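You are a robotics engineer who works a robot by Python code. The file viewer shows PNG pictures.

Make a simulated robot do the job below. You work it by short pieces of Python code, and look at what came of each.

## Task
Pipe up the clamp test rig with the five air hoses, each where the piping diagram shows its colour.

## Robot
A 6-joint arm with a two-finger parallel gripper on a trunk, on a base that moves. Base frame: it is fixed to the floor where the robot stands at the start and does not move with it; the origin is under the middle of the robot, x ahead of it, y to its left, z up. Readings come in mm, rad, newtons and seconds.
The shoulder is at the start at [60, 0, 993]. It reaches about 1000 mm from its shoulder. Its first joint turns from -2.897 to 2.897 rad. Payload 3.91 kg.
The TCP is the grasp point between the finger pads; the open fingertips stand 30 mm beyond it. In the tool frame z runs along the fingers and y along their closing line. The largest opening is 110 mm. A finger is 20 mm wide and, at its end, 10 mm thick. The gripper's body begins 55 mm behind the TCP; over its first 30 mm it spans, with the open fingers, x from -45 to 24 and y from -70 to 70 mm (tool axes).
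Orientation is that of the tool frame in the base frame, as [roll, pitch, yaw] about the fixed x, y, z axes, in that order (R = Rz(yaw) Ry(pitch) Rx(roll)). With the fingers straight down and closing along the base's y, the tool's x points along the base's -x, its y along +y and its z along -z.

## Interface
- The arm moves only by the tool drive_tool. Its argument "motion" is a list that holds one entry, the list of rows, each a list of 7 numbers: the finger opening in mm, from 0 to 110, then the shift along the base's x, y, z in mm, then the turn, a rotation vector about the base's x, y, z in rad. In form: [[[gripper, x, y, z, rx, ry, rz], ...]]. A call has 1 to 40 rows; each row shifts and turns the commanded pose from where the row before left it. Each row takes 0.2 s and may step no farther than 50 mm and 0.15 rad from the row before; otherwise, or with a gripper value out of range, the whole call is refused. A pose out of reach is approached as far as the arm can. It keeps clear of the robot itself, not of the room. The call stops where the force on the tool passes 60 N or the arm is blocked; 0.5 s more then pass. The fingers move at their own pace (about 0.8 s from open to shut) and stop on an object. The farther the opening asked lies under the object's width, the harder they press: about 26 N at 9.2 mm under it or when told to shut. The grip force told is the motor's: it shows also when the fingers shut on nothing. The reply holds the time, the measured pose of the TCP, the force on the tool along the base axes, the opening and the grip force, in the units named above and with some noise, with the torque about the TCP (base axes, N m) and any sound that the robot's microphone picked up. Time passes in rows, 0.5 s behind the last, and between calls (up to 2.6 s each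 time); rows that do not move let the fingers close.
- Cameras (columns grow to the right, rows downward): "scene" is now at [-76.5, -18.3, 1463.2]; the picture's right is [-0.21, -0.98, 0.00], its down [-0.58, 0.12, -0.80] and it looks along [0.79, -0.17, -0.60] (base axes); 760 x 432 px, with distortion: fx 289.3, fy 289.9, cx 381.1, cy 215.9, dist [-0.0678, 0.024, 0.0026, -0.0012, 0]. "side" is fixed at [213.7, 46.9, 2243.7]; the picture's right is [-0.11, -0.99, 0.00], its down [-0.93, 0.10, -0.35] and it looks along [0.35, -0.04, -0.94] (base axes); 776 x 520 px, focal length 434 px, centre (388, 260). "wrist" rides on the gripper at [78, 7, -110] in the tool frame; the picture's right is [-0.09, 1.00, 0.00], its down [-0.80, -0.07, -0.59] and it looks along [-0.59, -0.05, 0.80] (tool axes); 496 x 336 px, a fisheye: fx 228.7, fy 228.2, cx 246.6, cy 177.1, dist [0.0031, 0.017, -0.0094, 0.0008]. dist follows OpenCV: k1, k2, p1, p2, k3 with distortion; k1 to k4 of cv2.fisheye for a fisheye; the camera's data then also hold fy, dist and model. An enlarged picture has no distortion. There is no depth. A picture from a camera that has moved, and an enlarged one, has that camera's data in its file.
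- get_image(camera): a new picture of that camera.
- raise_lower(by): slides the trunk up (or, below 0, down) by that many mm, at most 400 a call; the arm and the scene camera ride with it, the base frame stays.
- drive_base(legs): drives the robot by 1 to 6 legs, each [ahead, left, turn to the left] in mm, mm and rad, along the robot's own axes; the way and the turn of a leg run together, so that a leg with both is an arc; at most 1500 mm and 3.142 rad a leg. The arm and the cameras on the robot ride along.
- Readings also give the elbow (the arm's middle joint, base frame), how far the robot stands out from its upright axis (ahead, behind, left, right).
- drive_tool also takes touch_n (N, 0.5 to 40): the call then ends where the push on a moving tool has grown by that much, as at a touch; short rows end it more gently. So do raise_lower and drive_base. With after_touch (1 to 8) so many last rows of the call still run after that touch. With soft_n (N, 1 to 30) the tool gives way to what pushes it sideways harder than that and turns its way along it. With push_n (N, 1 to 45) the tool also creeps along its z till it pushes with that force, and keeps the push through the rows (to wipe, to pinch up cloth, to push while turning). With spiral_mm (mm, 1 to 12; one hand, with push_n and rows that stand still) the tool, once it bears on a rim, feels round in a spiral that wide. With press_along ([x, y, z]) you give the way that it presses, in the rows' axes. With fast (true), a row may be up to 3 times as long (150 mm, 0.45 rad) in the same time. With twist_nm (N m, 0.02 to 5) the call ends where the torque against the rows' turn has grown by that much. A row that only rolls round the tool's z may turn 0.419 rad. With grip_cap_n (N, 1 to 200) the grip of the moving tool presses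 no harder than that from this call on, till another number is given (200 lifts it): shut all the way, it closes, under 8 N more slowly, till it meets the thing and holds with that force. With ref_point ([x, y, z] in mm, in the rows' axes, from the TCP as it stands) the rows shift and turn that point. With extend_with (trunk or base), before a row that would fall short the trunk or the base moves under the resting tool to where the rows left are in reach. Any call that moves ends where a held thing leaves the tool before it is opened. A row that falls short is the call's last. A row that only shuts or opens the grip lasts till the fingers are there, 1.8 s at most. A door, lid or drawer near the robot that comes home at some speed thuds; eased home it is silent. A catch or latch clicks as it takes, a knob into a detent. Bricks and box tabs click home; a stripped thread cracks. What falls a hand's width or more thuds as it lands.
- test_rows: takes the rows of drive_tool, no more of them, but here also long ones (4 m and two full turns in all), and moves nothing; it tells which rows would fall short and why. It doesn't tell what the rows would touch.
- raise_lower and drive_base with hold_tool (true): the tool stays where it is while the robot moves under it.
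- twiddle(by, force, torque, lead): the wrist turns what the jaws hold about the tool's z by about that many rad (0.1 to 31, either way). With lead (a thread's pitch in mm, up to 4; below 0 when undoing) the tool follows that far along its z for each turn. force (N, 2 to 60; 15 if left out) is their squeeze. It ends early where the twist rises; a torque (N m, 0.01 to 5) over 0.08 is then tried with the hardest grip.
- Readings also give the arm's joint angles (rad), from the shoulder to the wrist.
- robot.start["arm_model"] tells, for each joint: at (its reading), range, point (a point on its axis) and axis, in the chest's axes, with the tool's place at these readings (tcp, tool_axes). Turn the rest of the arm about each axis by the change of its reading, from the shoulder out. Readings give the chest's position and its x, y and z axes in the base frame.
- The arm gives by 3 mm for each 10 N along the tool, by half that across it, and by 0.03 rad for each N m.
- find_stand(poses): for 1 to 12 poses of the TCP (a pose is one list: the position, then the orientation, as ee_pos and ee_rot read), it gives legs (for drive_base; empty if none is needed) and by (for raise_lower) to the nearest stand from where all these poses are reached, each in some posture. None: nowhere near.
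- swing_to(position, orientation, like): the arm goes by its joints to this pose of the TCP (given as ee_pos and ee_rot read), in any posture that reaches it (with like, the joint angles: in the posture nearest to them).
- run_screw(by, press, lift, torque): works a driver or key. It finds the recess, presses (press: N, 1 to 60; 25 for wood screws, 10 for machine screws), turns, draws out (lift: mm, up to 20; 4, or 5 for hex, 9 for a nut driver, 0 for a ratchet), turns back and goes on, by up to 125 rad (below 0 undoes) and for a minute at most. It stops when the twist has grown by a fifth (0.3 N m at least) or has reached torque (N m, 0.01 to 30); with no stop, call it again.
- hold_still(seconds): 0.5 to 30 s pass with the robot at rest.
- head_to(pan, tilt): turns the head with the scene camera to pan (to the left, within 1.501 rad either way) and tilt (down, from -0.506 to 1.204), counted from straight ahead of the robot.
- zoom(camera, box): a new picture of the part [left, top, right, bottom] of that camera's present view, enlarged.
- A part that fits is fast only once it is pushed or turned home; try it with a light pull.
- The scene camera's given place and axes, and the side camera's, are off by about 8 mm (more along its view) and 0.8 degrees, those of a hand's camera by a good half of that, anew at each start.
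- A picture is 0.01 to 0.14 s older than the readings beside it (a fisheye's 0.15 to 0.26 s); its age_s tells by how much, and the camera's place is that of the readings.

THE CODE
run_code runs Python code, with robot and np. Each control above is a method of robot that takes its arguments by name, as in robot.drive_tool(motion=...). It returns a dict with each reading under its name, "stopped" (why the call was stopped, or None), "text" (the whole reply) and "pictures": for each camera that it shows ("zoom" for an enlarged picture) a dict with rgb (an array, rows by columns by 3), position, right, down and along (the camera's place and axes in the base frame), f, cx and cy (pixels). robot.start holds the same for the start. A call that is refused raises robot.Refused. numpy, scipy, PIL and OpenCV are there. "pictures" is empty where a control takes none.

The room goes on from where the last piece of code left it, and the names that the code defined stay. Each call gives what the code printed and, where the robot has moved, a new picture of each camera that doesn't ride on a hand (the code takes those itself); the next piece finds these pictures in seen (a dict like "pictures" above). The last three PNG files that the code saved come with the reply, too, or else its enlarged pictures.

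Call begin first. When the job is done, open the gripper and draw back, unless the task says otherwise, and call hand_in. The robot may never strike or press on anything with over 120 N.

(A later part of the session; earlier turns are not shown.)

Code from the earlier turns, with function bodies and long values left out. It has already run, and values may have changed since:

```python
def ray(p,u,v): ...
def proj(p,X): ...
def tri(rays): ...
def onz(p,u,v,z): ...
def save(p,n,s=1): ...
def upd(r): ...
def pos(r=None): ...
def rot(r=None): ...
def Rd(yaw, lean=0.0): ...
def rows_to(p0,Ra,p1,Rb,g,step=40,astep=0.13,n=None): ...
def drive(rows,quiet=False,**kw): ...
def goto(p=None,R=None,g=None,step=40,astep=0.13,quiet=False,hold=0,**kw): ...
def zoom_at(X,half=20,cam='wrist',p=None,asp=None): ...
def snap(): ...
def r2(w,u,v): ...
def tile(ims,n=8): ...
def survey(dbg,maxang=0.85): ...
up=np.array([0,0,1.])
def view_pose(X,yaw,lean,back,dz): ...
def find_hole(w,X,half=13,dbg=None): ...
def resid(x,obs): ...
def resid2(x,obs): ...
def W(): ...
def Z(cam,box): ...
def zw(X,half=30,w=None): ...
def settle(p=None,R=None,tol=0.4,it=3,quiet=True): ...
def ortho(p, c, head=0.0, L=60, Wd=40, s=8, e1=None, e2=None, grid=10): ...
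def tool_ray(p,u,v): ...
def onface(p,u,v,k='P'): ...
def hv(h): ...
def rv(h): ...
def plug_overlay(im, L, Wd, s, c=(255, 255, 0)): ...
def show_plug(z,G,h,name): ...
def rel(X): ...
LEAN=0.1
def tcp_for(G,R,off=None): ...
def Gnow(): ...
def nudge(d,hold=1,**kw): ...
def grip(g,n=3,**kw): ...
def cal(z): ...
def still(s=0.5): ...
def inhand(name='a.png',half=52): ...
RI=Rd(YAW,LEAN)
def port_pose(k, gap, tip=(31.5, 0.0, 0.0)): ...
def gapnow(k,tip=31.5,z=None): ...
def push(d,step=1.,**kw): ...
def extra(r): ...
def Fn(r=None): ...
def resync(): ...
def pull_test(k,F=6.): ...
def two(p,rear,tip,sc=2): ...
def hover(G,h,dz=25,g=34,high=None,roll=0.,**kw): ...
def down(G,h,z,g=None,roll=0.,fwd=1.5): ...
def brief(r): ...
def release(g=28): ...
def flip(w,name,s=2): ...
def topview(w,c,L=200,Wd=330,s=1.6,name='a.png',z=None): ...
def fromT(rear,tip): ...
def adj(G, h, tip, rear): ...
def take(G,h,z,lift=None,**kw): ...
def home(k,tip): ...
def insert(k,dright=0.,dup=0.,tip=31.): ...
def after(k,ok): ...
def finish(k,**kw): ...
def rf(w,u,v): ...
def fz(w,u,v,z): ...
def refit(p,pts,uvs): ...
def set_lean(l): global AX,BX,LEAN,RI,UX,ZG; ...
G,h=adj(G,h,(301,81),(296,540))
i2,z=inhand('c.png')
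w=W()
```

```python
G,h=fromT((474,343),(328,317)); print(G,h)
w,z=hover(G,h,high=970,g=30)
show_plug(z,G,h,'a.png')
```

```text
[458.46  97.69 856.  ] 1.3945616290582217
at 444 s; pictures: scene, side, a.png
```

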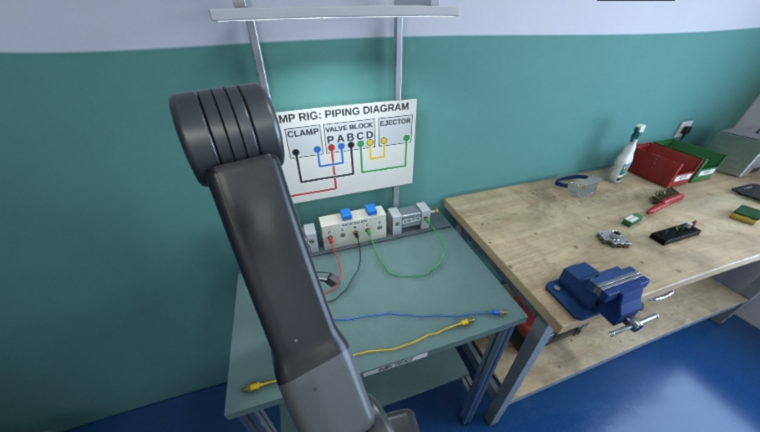

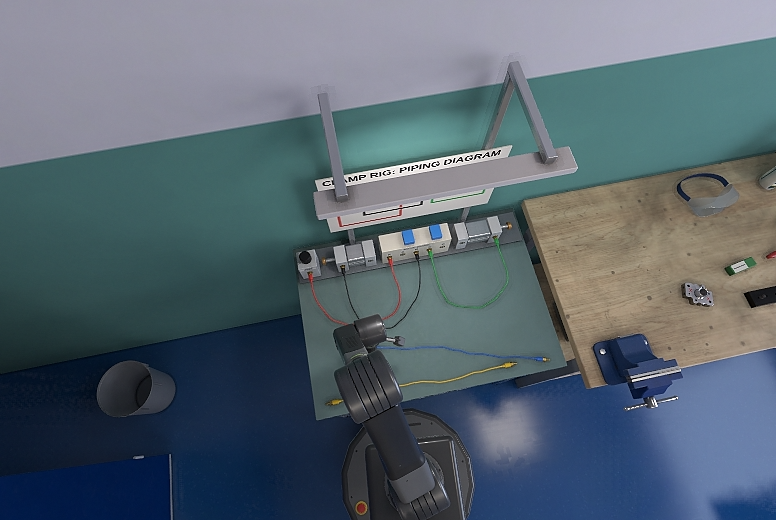

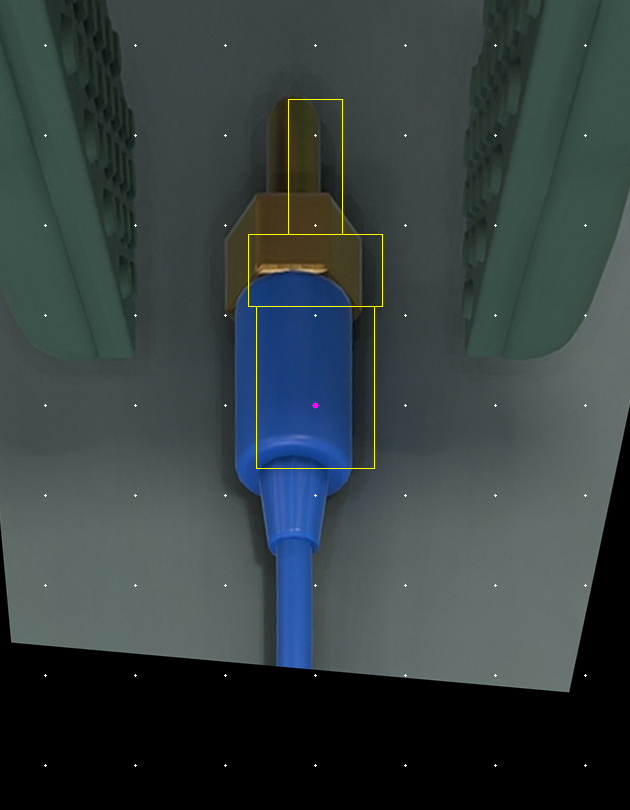

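```python
G,h=adj(G,h,(294,95),(294,548)); print(G,h)
take(G,h,z)
goto([520,90,945],Rd(1.2,LEAN),step=7,astep=0.04,quiet=True)
r=goto([610,65,950],Rd(0.7,LEAN),step=7,astep=0.04,hold=2)
```

```text
[456.12  97.84 856.  ] 1.394561629058222
t 447.7 pos [456.9, 93.8, 880.1] rot [-3.14, 0.1, -1.747] F [-0.4, -0.2, -0.9] op 29.6 gf 0.0 ['stopped in row 7: the force on the tool changed by as much as was aske']
touch at dz -1.05
t 450.9 pos [457.0, 94.0, 881.4] rot [-3.141, 0.1, -1.747] F [0.14, 0.07, -0.36] op 11.5 gf 26.5 []
t 459.2 pos [609.1, 64.6, 951.1] rot [-3.139, 0.099, -2.438] F [-0.04, 0.08, 0.04] op 11.5 gf 26.4 []
at 459 s; pictures: scene, side, a.png
```

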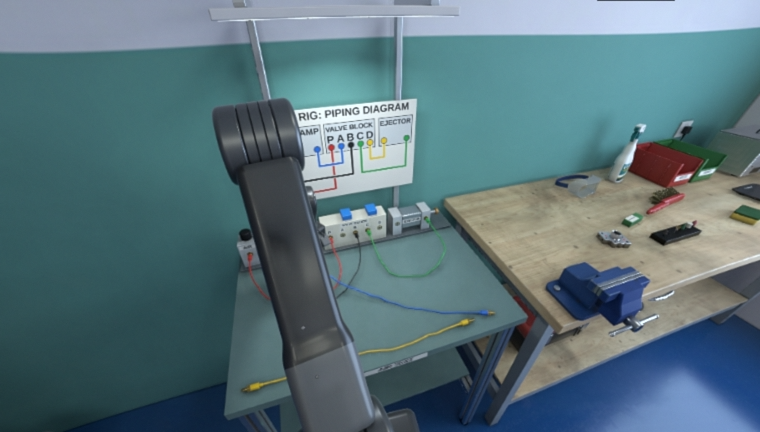

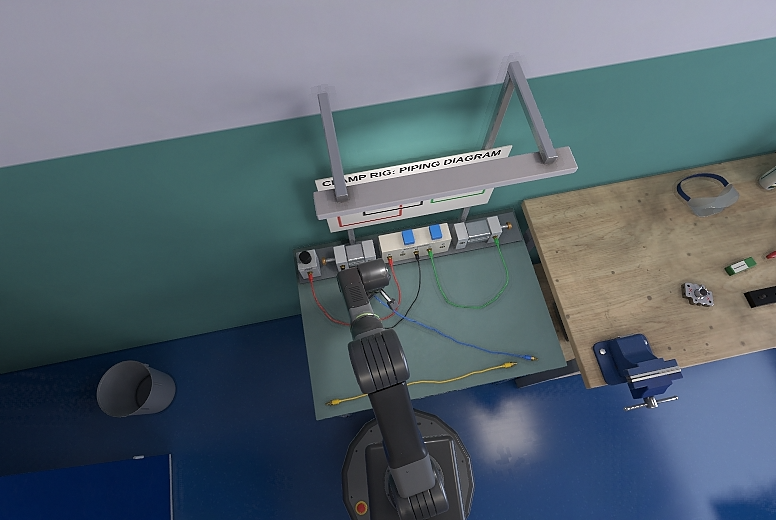

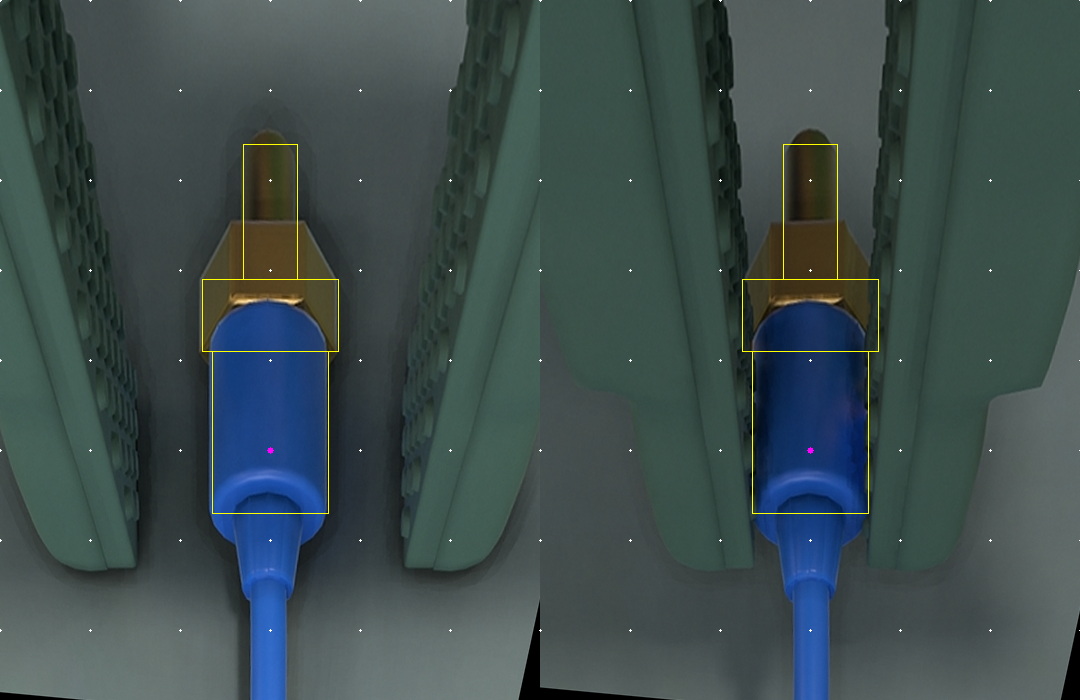

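```python
r=goto(port_pose('CR',30,(33.7,0,0))+up*8,RI,step=6,astep=0.04,hold=2)
w=W(); flip(w,'b.png')
goto(port_pose('CR',10,(33.7,0,0)),step=6,hold=2)
i2,z=inhand('c.png'); print(gapnow('CR',33.7),gapnow('CR',33.7,z=z))
```

```text
t 463.0 pos [657.8, 52.0, 946.1] rot [-3.14, 0.1, -3.048] F [0.12, -0.33, 0.0] op 11.5 gf 25.9 []
t 464.3 pos [678.7, 54.2, 937.4] rot [-3.14, 0.1, -3.048] F [-0.16, 0.1, -0.05] op 11.5 gf 26.6 []
[-11.4    0.15   0.19] [-11.62   0.38  -0.09]
at 465 s; pictures: scene, side, b.png, c.png
```

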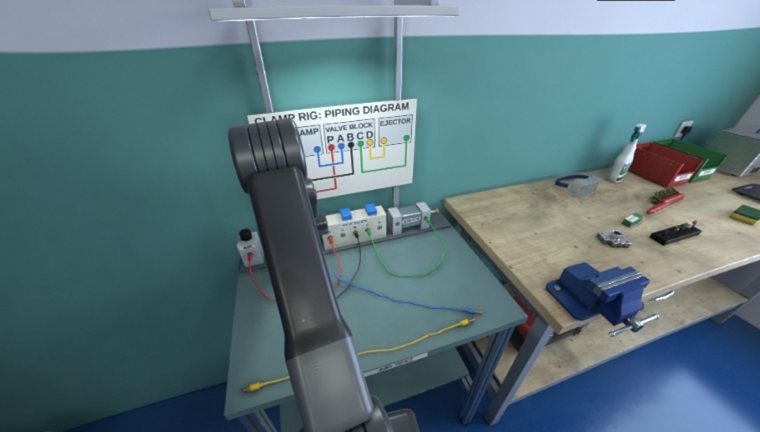

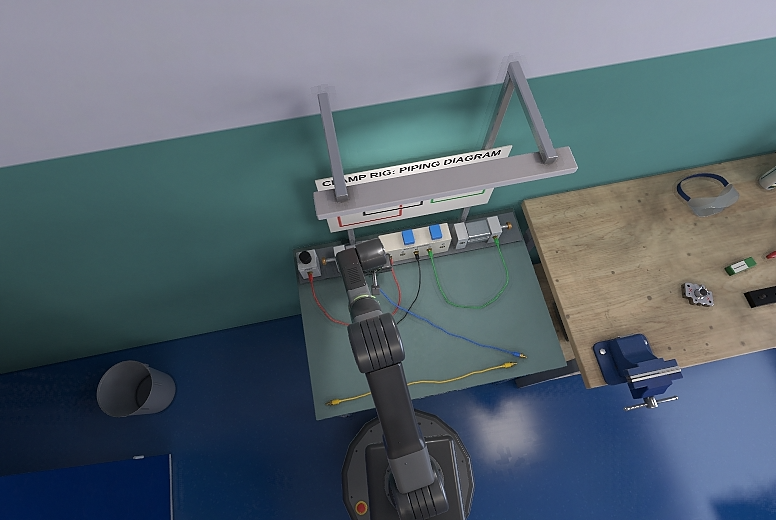

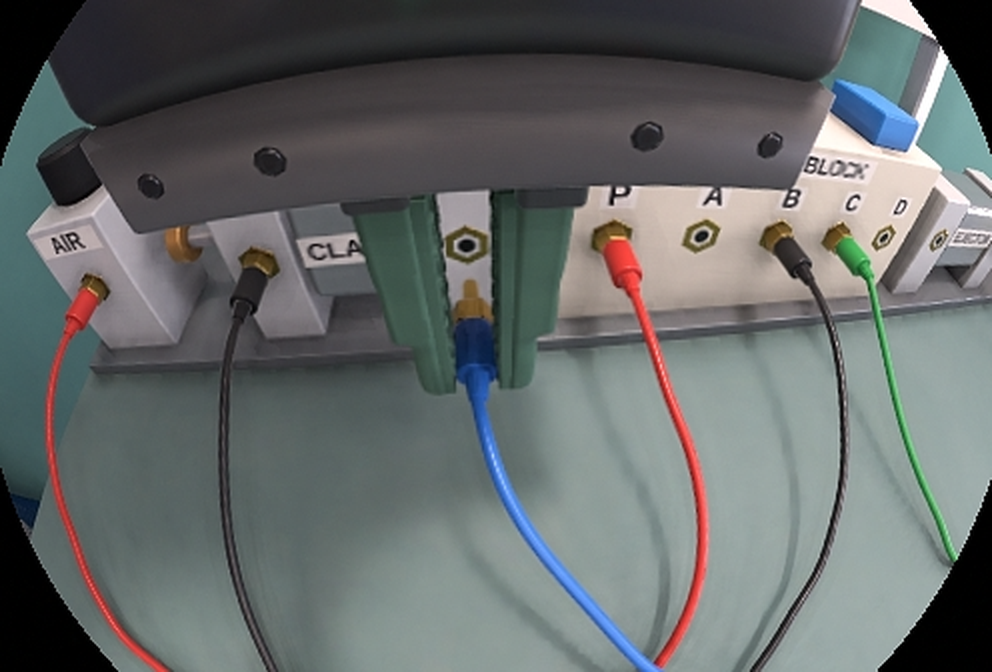

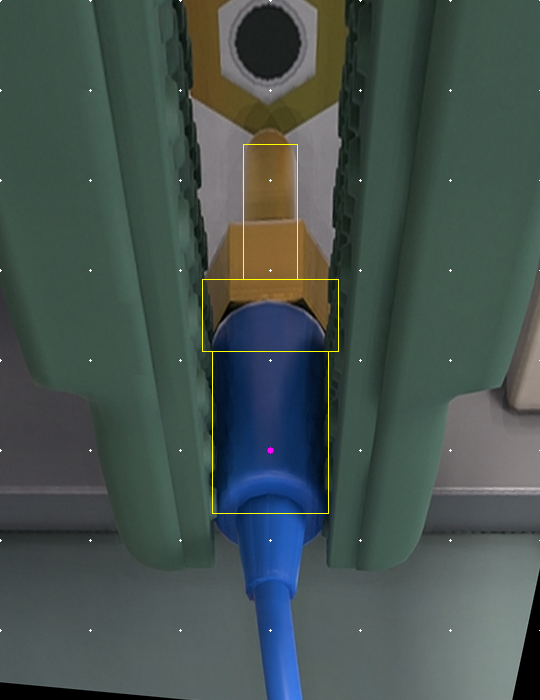

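```python
finish('CR',dright=0.,dup=0.,tip=33.7)
```

```text
t 470.4 pos [699.9, 54.2, 936.6] rot [3.141, 0.098, -3.051] F [0.4, 1.0, -3.2] op 11.5 gf 25.8 ['stopped in row 22: the force on the tool changed by as much as was ask']
first stop [ 9.66  2.04 -0.62] [ 1.13 -0.58 -3.41]
   0 [ 9.62  1.99 -0.43] [-1.53  0.13 -5.59] 0.25 []
   1 [ 9.64  1.96 -0.34] [-5.6  -0.39 -5.96] 0.31 []
   2 [ 9.73  2.07 -0.24] [-9.22 -0.88 -3.07] 0.32 []
   3 [10.21 -0.09 -0.84] [-11.15  -0.33  -2.75] 0.37 []
   4 [10.8   0.07 -0.45] [-13.49  -0.66  -2.69] 0.37 []
   5 [15.01  0.67 -0.95] [-9.85 -1.2  -2.18] 0.3 ['heard: snap']
   6 [14.25 -0.59 -1.15] [-10.37  -1.88  -2.89] 0.31 []
   7 [14.32 -0.6  -1.06] [-14.44  -1.03  -2.31] 0.33 []
  resync dev 7.1 0.018
   8 [14.37 -0.6  -1.06] [-17.16  -1.16  -2.18] 0.38 []
  resync dev 6.3 0.019
pull [ 6.88 -1.68 -5.4 ] moved -0.06 steps 3 []
rest [ 1.7  -1.45 -4.21]
at 485 s; pictures: scene, side, a.png, b.png
```

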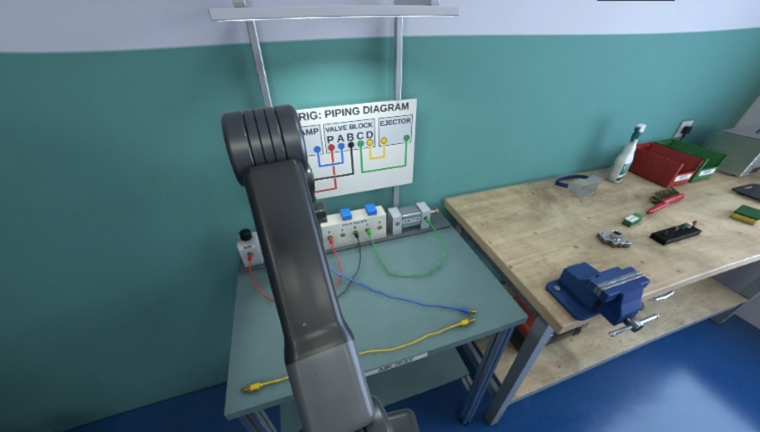

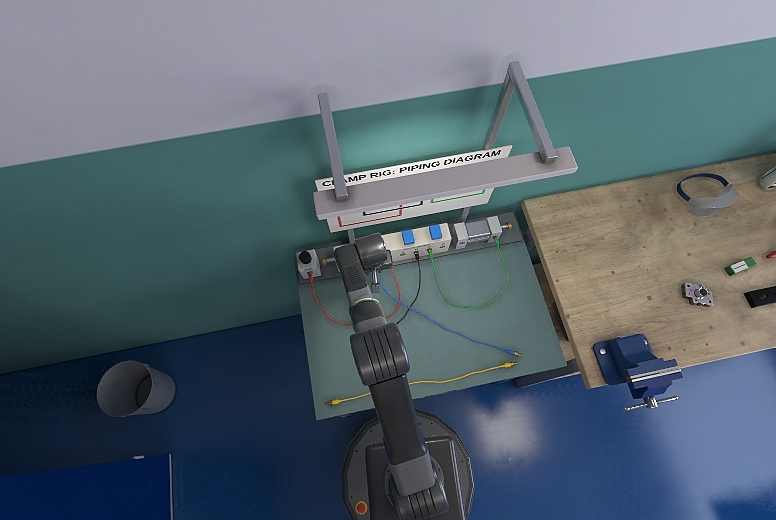

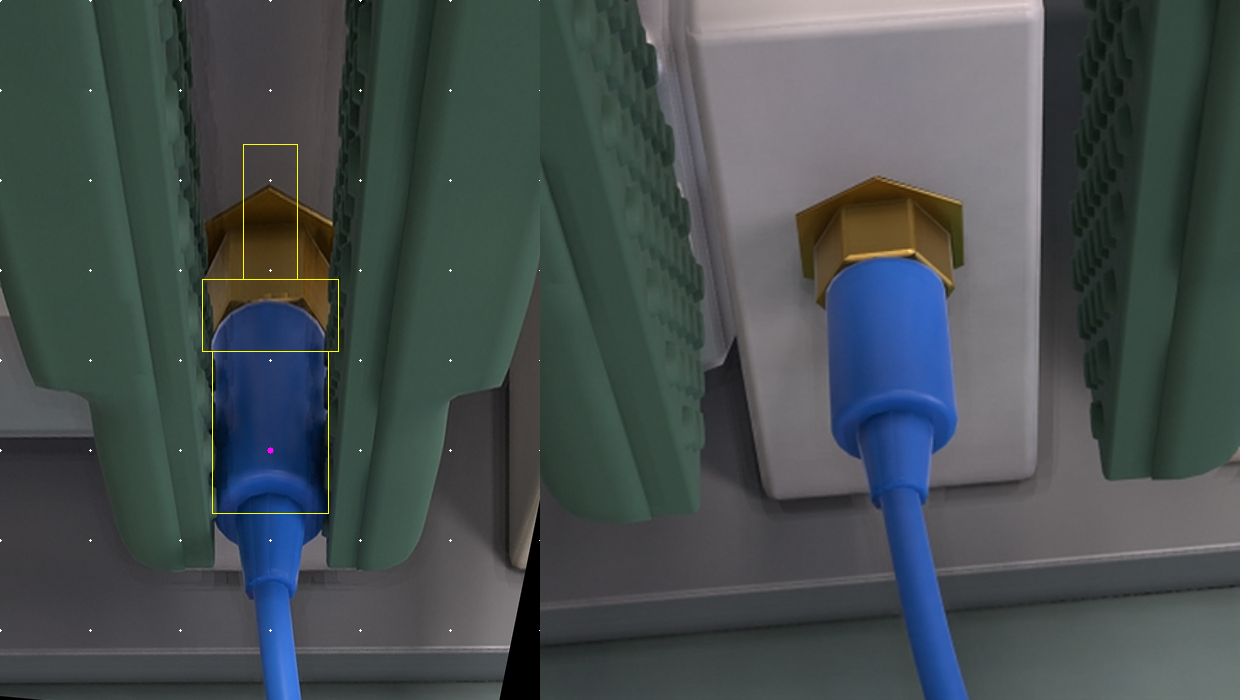

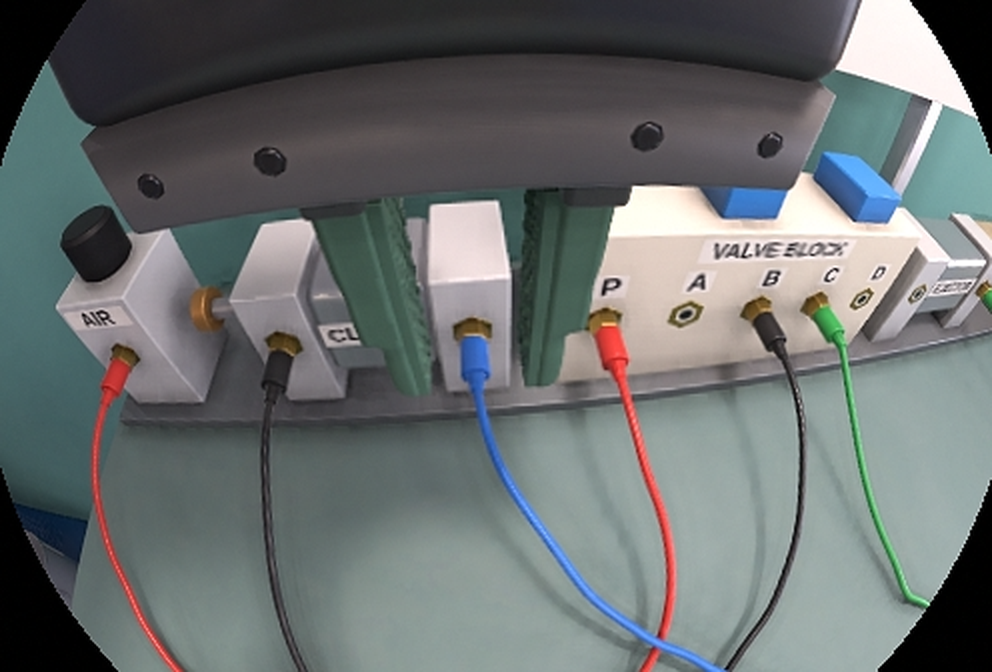

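```python
goto([620,20,1010],quiet=True)
goto([400,-320,1000],Rd(-1.9,0),g=80,hold=2,quiet=True); still(); w=W()
T=topview(w,[400,-330],110,140,3.6)
```

```text
at 491 s; pictures: scene, side, a.png
```

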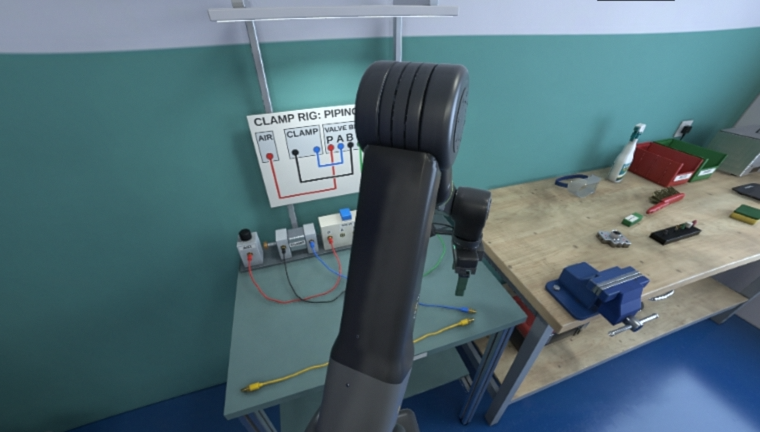

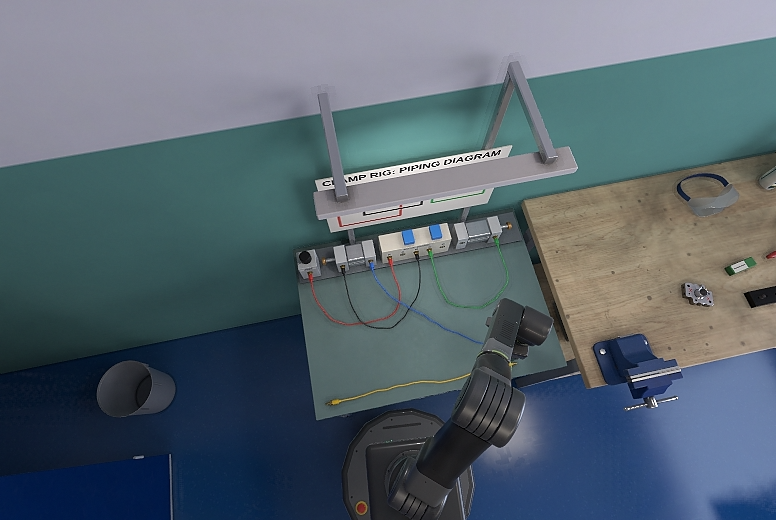

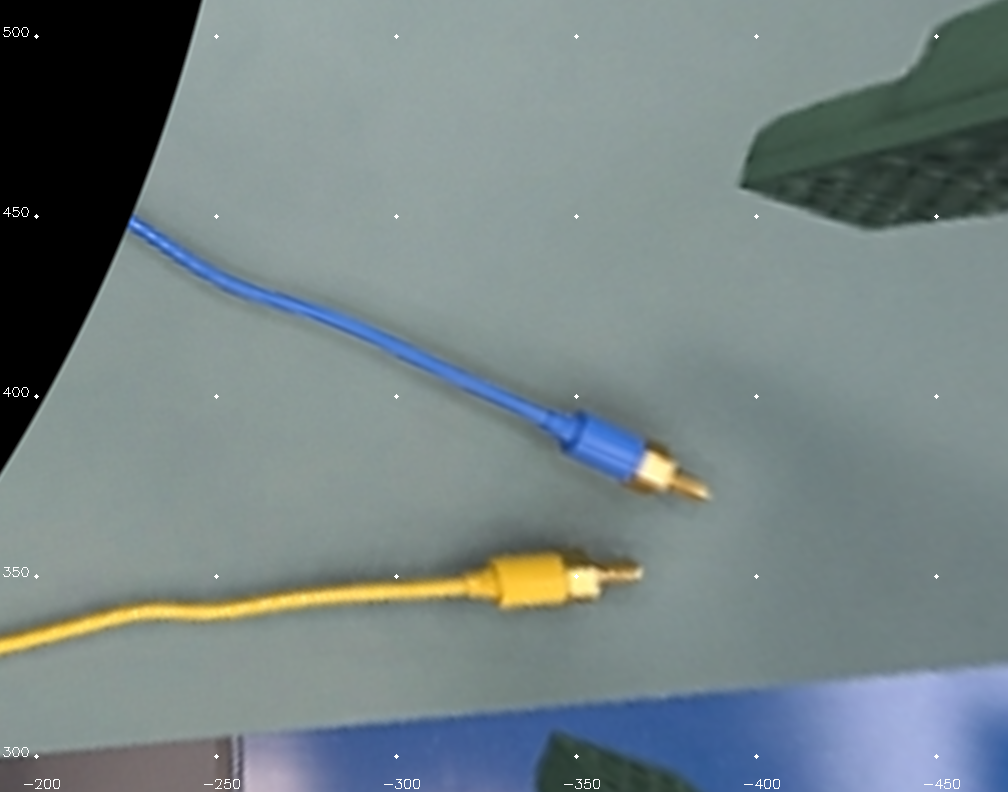

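```python
G,h=fromT((545,418),(711,496)); print(G,h)
w,z=hover(G,h,high=970,g=24)
show_plug(z,G,h,'a.png')
```

```text
[ 386.47 -357.18  856.  ] -2.0100585266229847
at 494 s; pictures: scene, side, a.png
```

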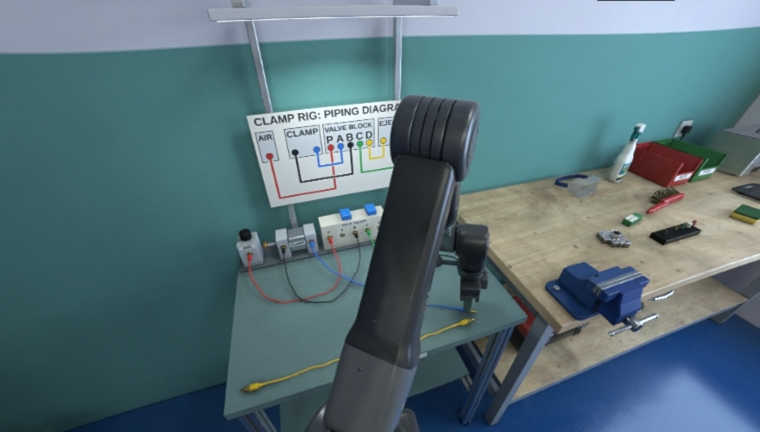

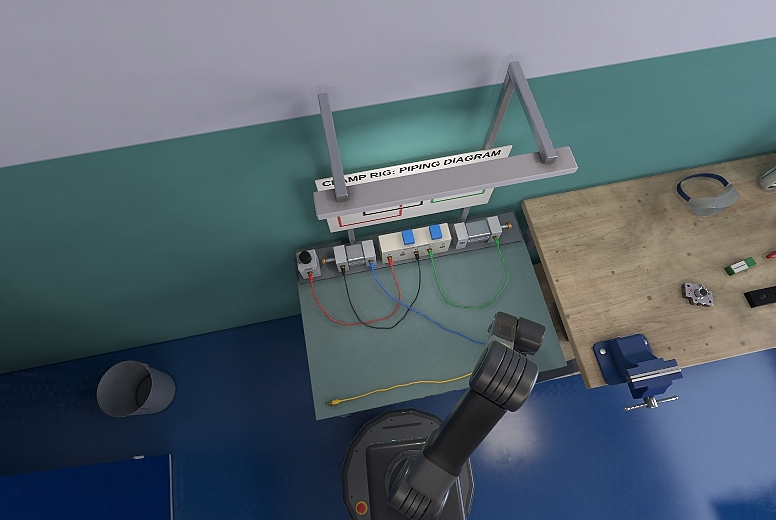

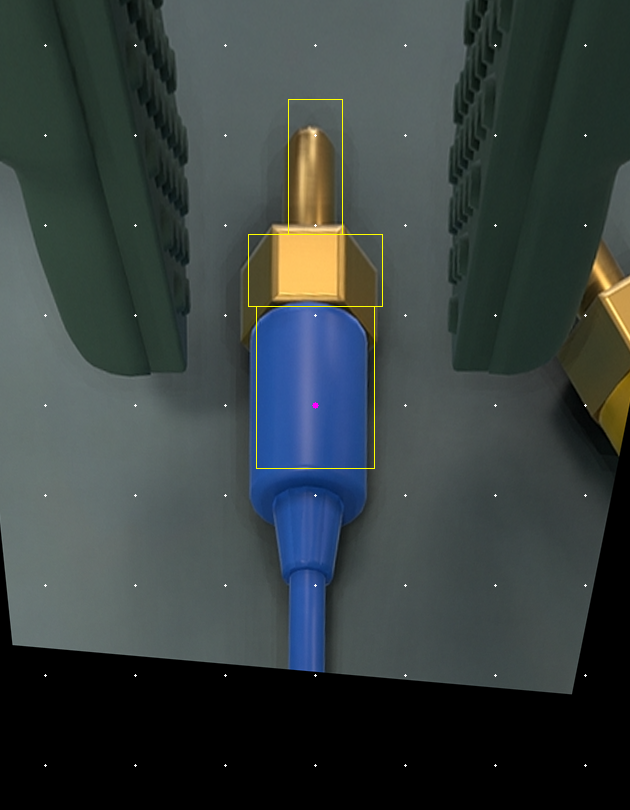

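```python
G,h=adj(G,h,(311,127),(307,578)); print(G,h)
take(G,h,z)
goto([450,-335,955],Rd(-1.4,LEAN),step=8,astep=0.05,quiet=True)
goto([550,-250,965],Rd(-0.6,LEAN),step=8,astep=0.05,quiet=True)
goto([625,-130,965],Rd(-0.1,LEAN),step=8,astep=0.05,quiet=True)
r=goto(port_pose('A',30,(33.7,0,0))+up*22,RI,step=8,astep=0.05,hold=2)
w=W(); flip(w,'b.png')
```

```text
[ 388.77 -354.05  856.  ] -2.01892747367802
t 497.3 pos [390.0, -352.7, 880.8] rot [-3.141, 0.109, 1.116] F [0.1, 1.0, -0.9] op 23.6 gf 0.0 ['stopped in row 7: the force on the tool changed by as much as was aske']
touch at dz -0.35
t 500.7 pos [388.5, -354.0, 881.8] rot [3.141, 0.105, 1.117] F [0.09, 0.12, 0.24] op 11.6 gf 26.2 []
t 517.3 pos [672.8, -53.5, 960.4] rot [-3.14, 0.104, -3.049] F [0.03, 0.0, -0.52] op 11.6 gf 26.3 []
at 517 s; pictures: scene, side, a.png, b.png
```

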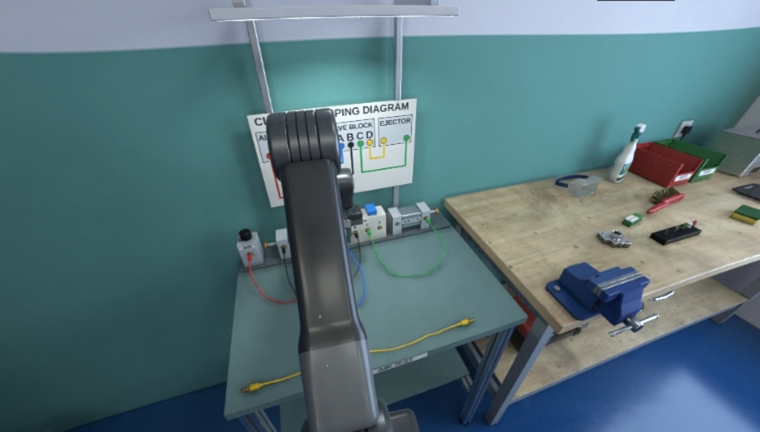

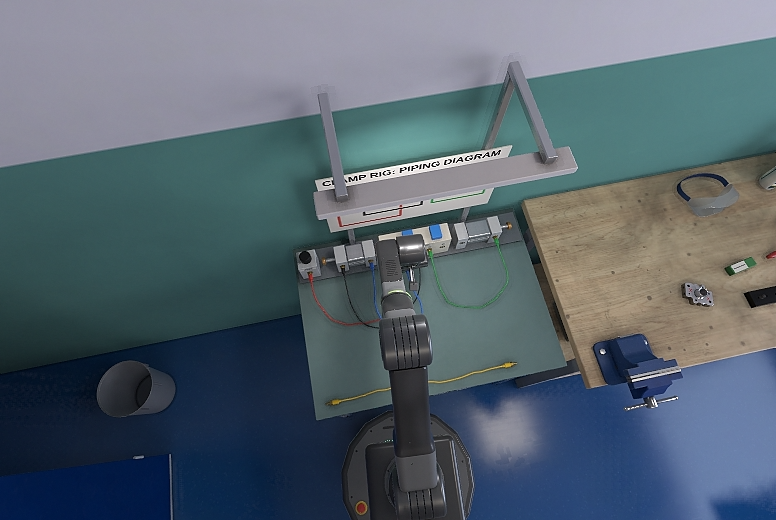

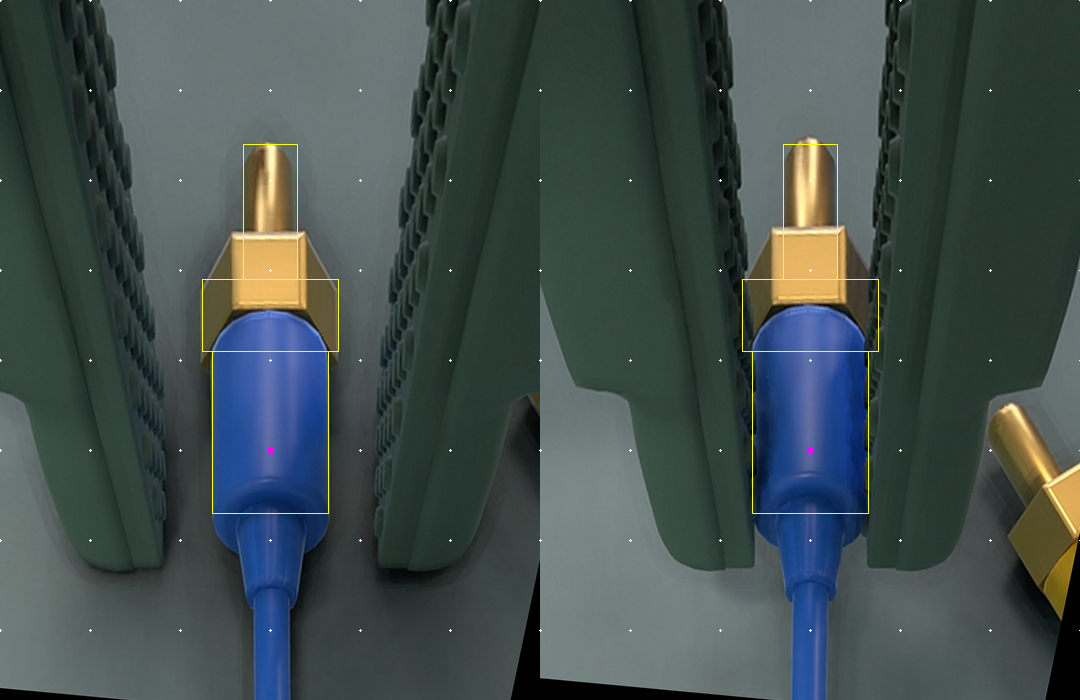

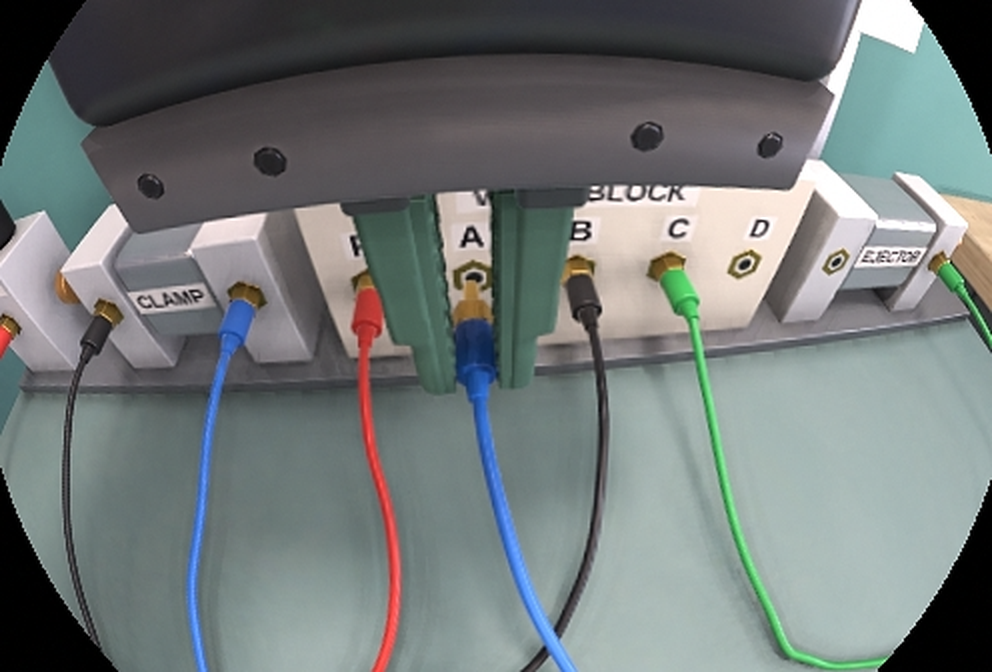

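```python
goto(port_pose('A',22,(33.,0,0)),step=6,quiet=True)
goto(port_pose('A',10,(33.,0,0)),step=6,hold=2)
i2,z=inhand('c.png'); print(gapnow('A',33.),gapnow('A',33.,z=z))
```

```text
t 519.7 pos [691.3, -51.9, 938.1] rot [-3.14, 0.104, -3.049] F [-0.08, -0.31, -0.02] op 11.6 gf 25.6 []
[-8.98 -1.84  1.12] [-8.13 -1.26  0.69]
at 520 s; pictures: scene, side, c.png
```

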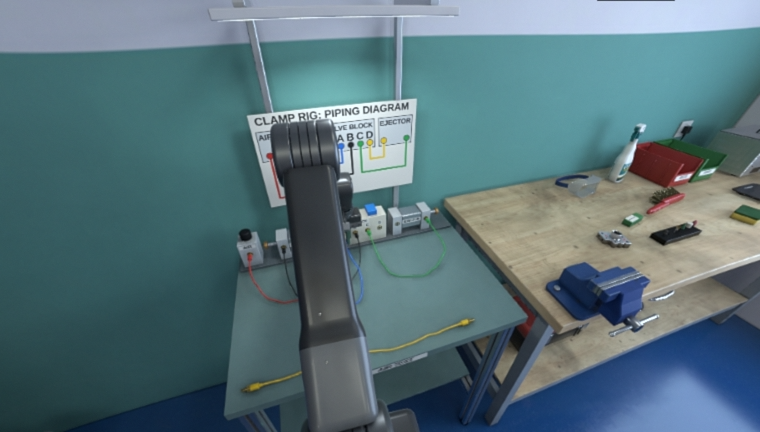

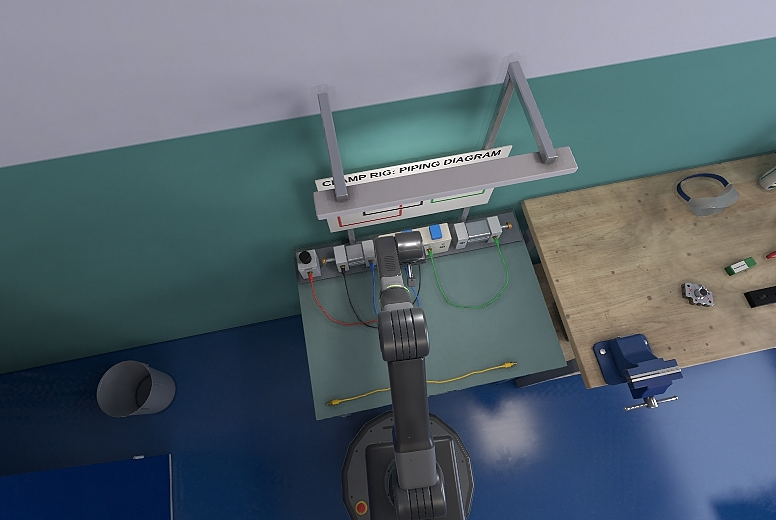

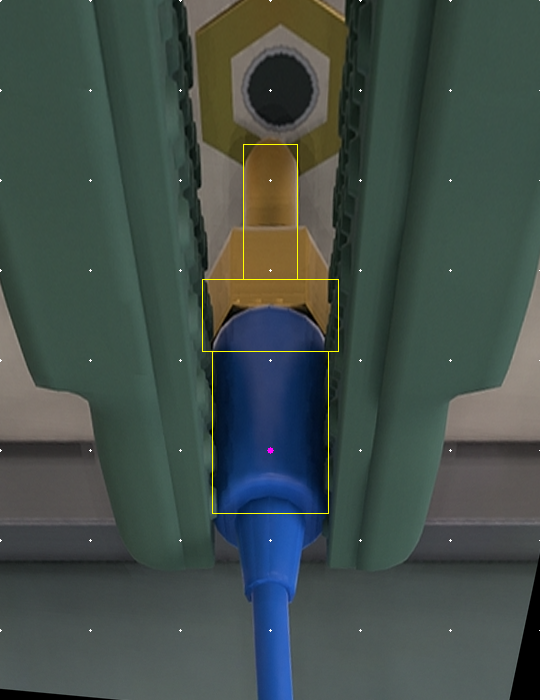

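```python
finish('A',dright=1.1,dup=-1.1,tip=33.)
```

```text
t 524.9 pos [708.9, -52.3, 936.7] rot [-3.14, 0.098, -3.049] F [-0.1, -0.4, -0.9] op 11.6 gf 25.2 ['stopped in row 17: the force on the tool changed by as much as was ask']
first stop [ 8.46  0.18 -0.29] [-0.23  0.6  -0.41]
   0 [ 8.42  0.07 -0.21] [-2.39  1.68 -0.08] 0.06 []
   1 [ 8.38  0.04 -0.11] [-6.85  2.81  3.  ] 0.05 []
   2 [ 9.34 -0.87 -0.41] [-8.7   2.31  3.96] 0.15 []
   3 [11.08 -0.43  1.17] [-11.     1.82   2.38] 0.22 []
   4 [11.94 -1.05  0.77] [-13.33   1.06   3.3 ] 0.18 []
   5 [13.8  -1.09  0.08] [-10.36   0.92   2.85] 0.12 ['heard: snap']
   6 [14.93 -0.28 -0.42] [-10.39   1.12   2.62] 0.18 []
   7 [15.01 -0.3  -0.32] [-11.51   1.8    1.48] 0.21 []
   8 [15.06 -0.29 -0.23] [-14.04   0.9    1.53] 0.26 []
  resync dev 6.0 0.019
   9 [14.96 -0.31 -0.24] [-18.87   0.97   2.78] 0.34 []
  resync dev 6.2 0.014
pull [ 8.18  3.09 -1.48] moved 0.05 steps 4 []
rest [ 3.76  2.09 -0.86]
at 541 s; pictures: scene, side, a.png, b.png
```

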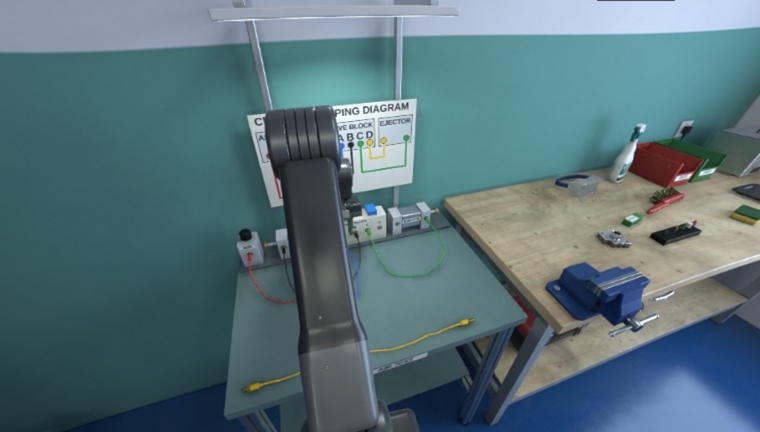

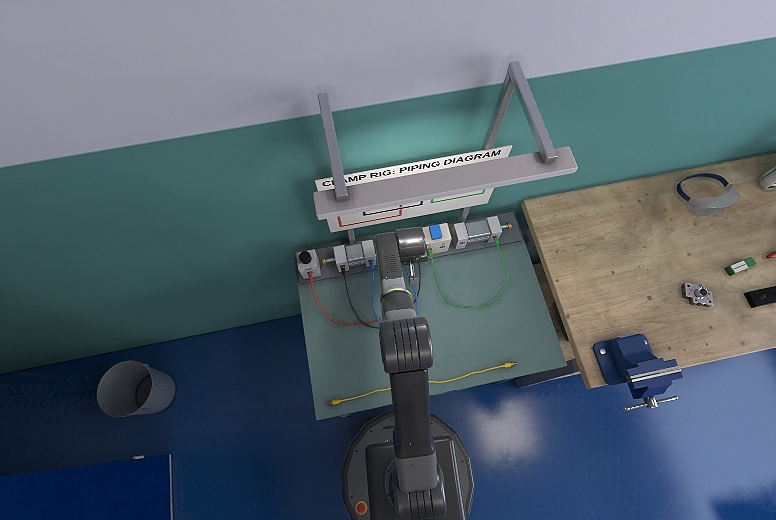

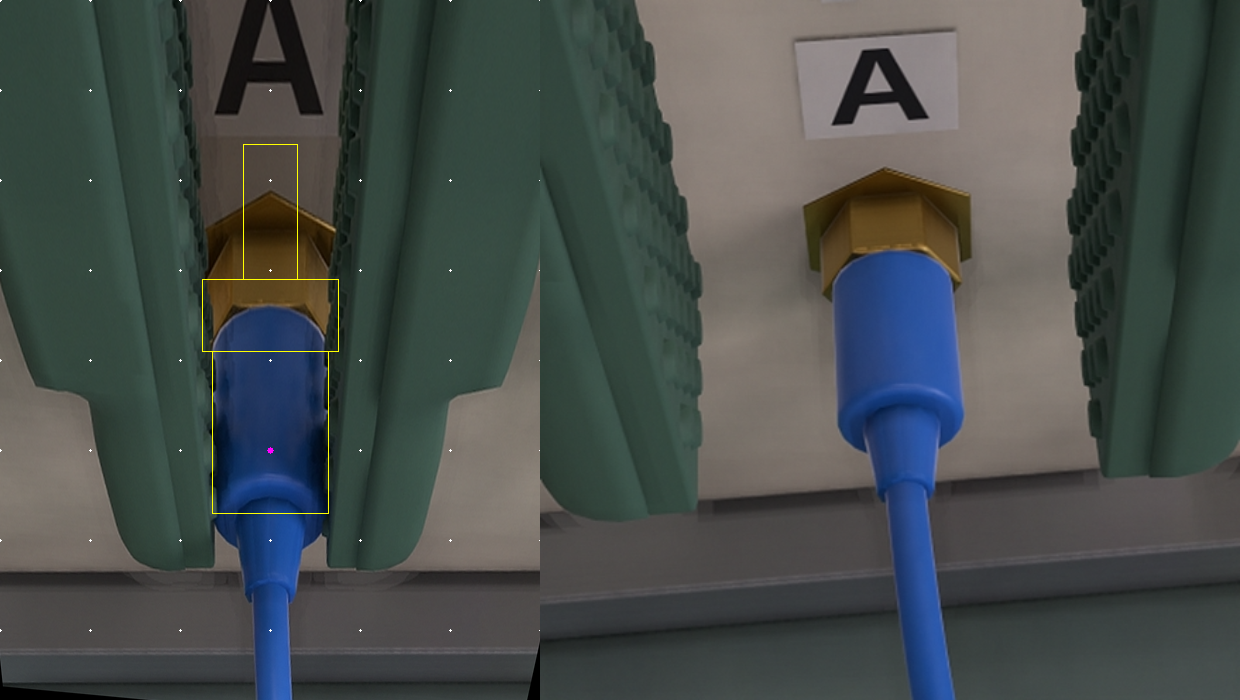

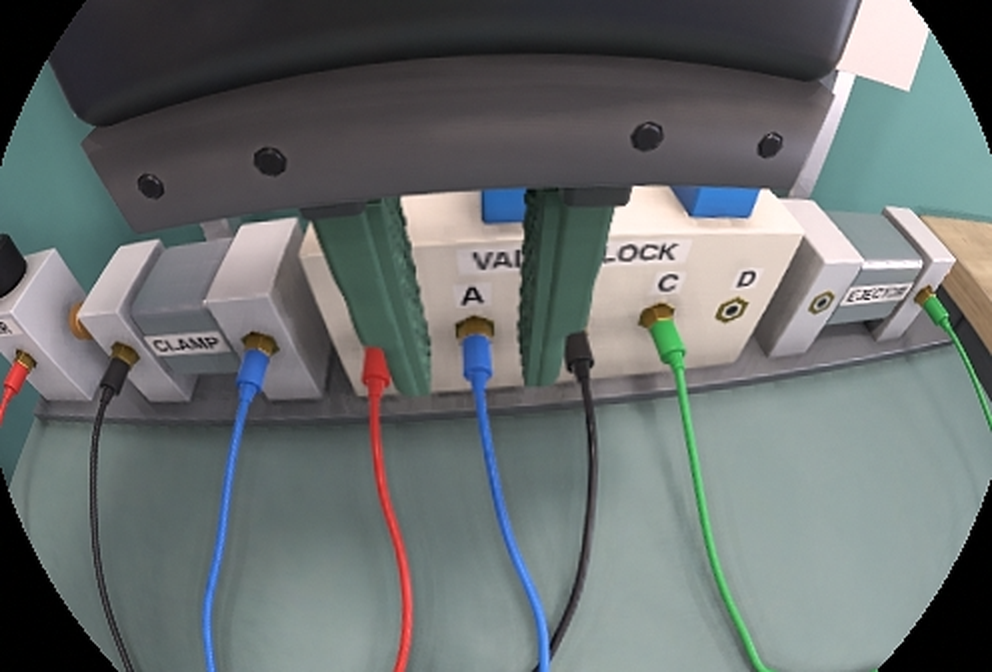

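```python
goto([620,-80,1010],quiet=True)
G,h=fromT((468,586),(642,571)); G=G-hv(h)*2; print(G,h)
w,z=hover(G,h,high=1000,g=30)
show_plug(z,G,h,'a.png')
```

```text
[ 348.34 -332.96  856.  ] -1.4848020356006555
at 548 s; pictures: scene, side, a.png
```

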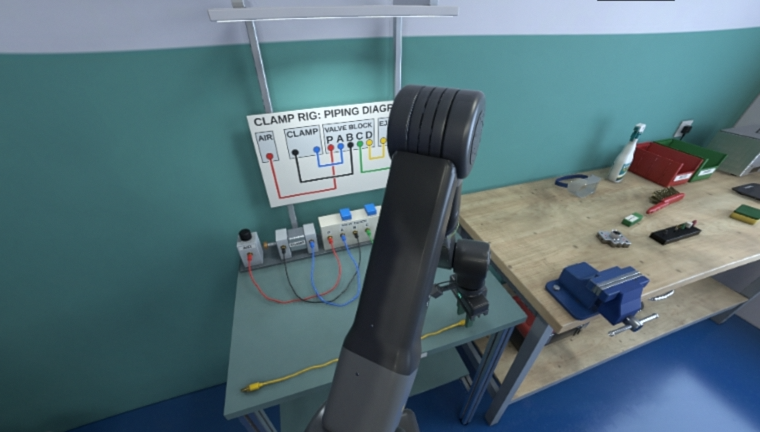

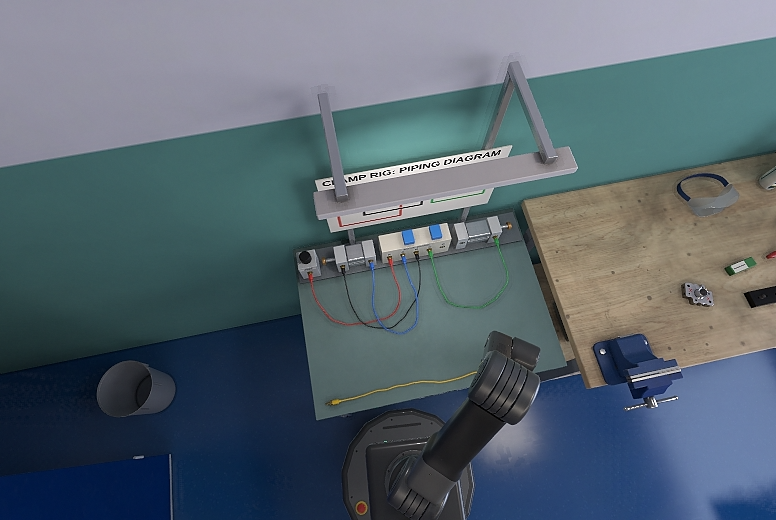

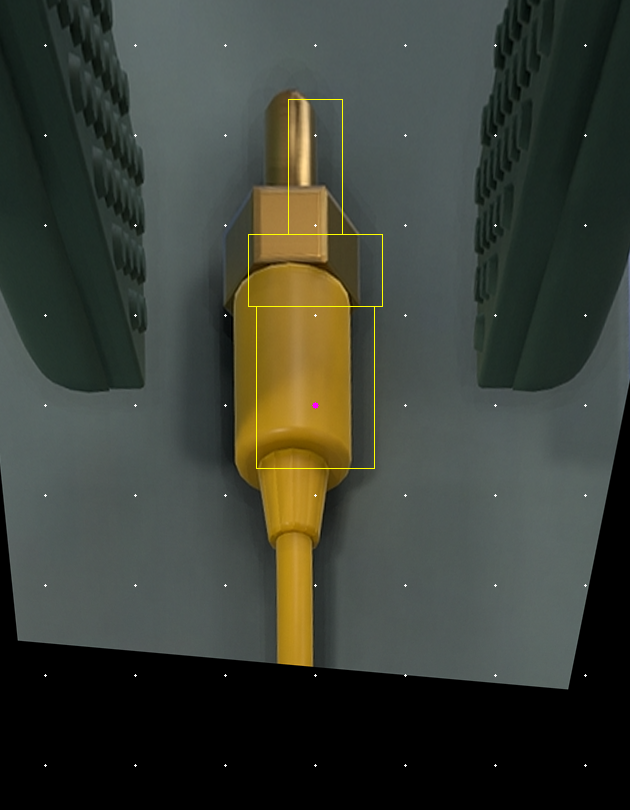

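```python
G,h=adj(G,h,(291,89),(294,542)); print(G,h)
take(G,h,z,lift=up*25+hv(h)*5)
goto([450,-335,945],Rd(-1.25,LEAN),step=7,astep=0.04,quiet=True)
r=goto([590,-300,950],Rd(-0.75,LEAN),step=7,astep=0.04,hold=2)
```

```text
[ 350.8  -333.17  856.  ] -1.4781796158579876
t 551.1 pos [350.8, -330.5, 881.0] rot [3.136, 0.1, 1.664] F [-0.4, -0.7, 1.0] op 30.6 gf 0.0 ['stopped in row 8: the force on the tool changed by as much as was aske']
touch at dz -0.15
t 554.4 pos [350.5, -330.9, 881.5] rot [-3.141, 0.104, 1.662] F [-0.16, 0.26, -0.04] op 11.7 gf 26.4 []
t 565.7 pos [590.2, -299.1, 950.1] rot [3.138, 0.095, 2.383] F [0.36, -0.18, -0.15] op 11.7 gf 25.9 []
at 566 s; pictures: scene, side, a.png
```

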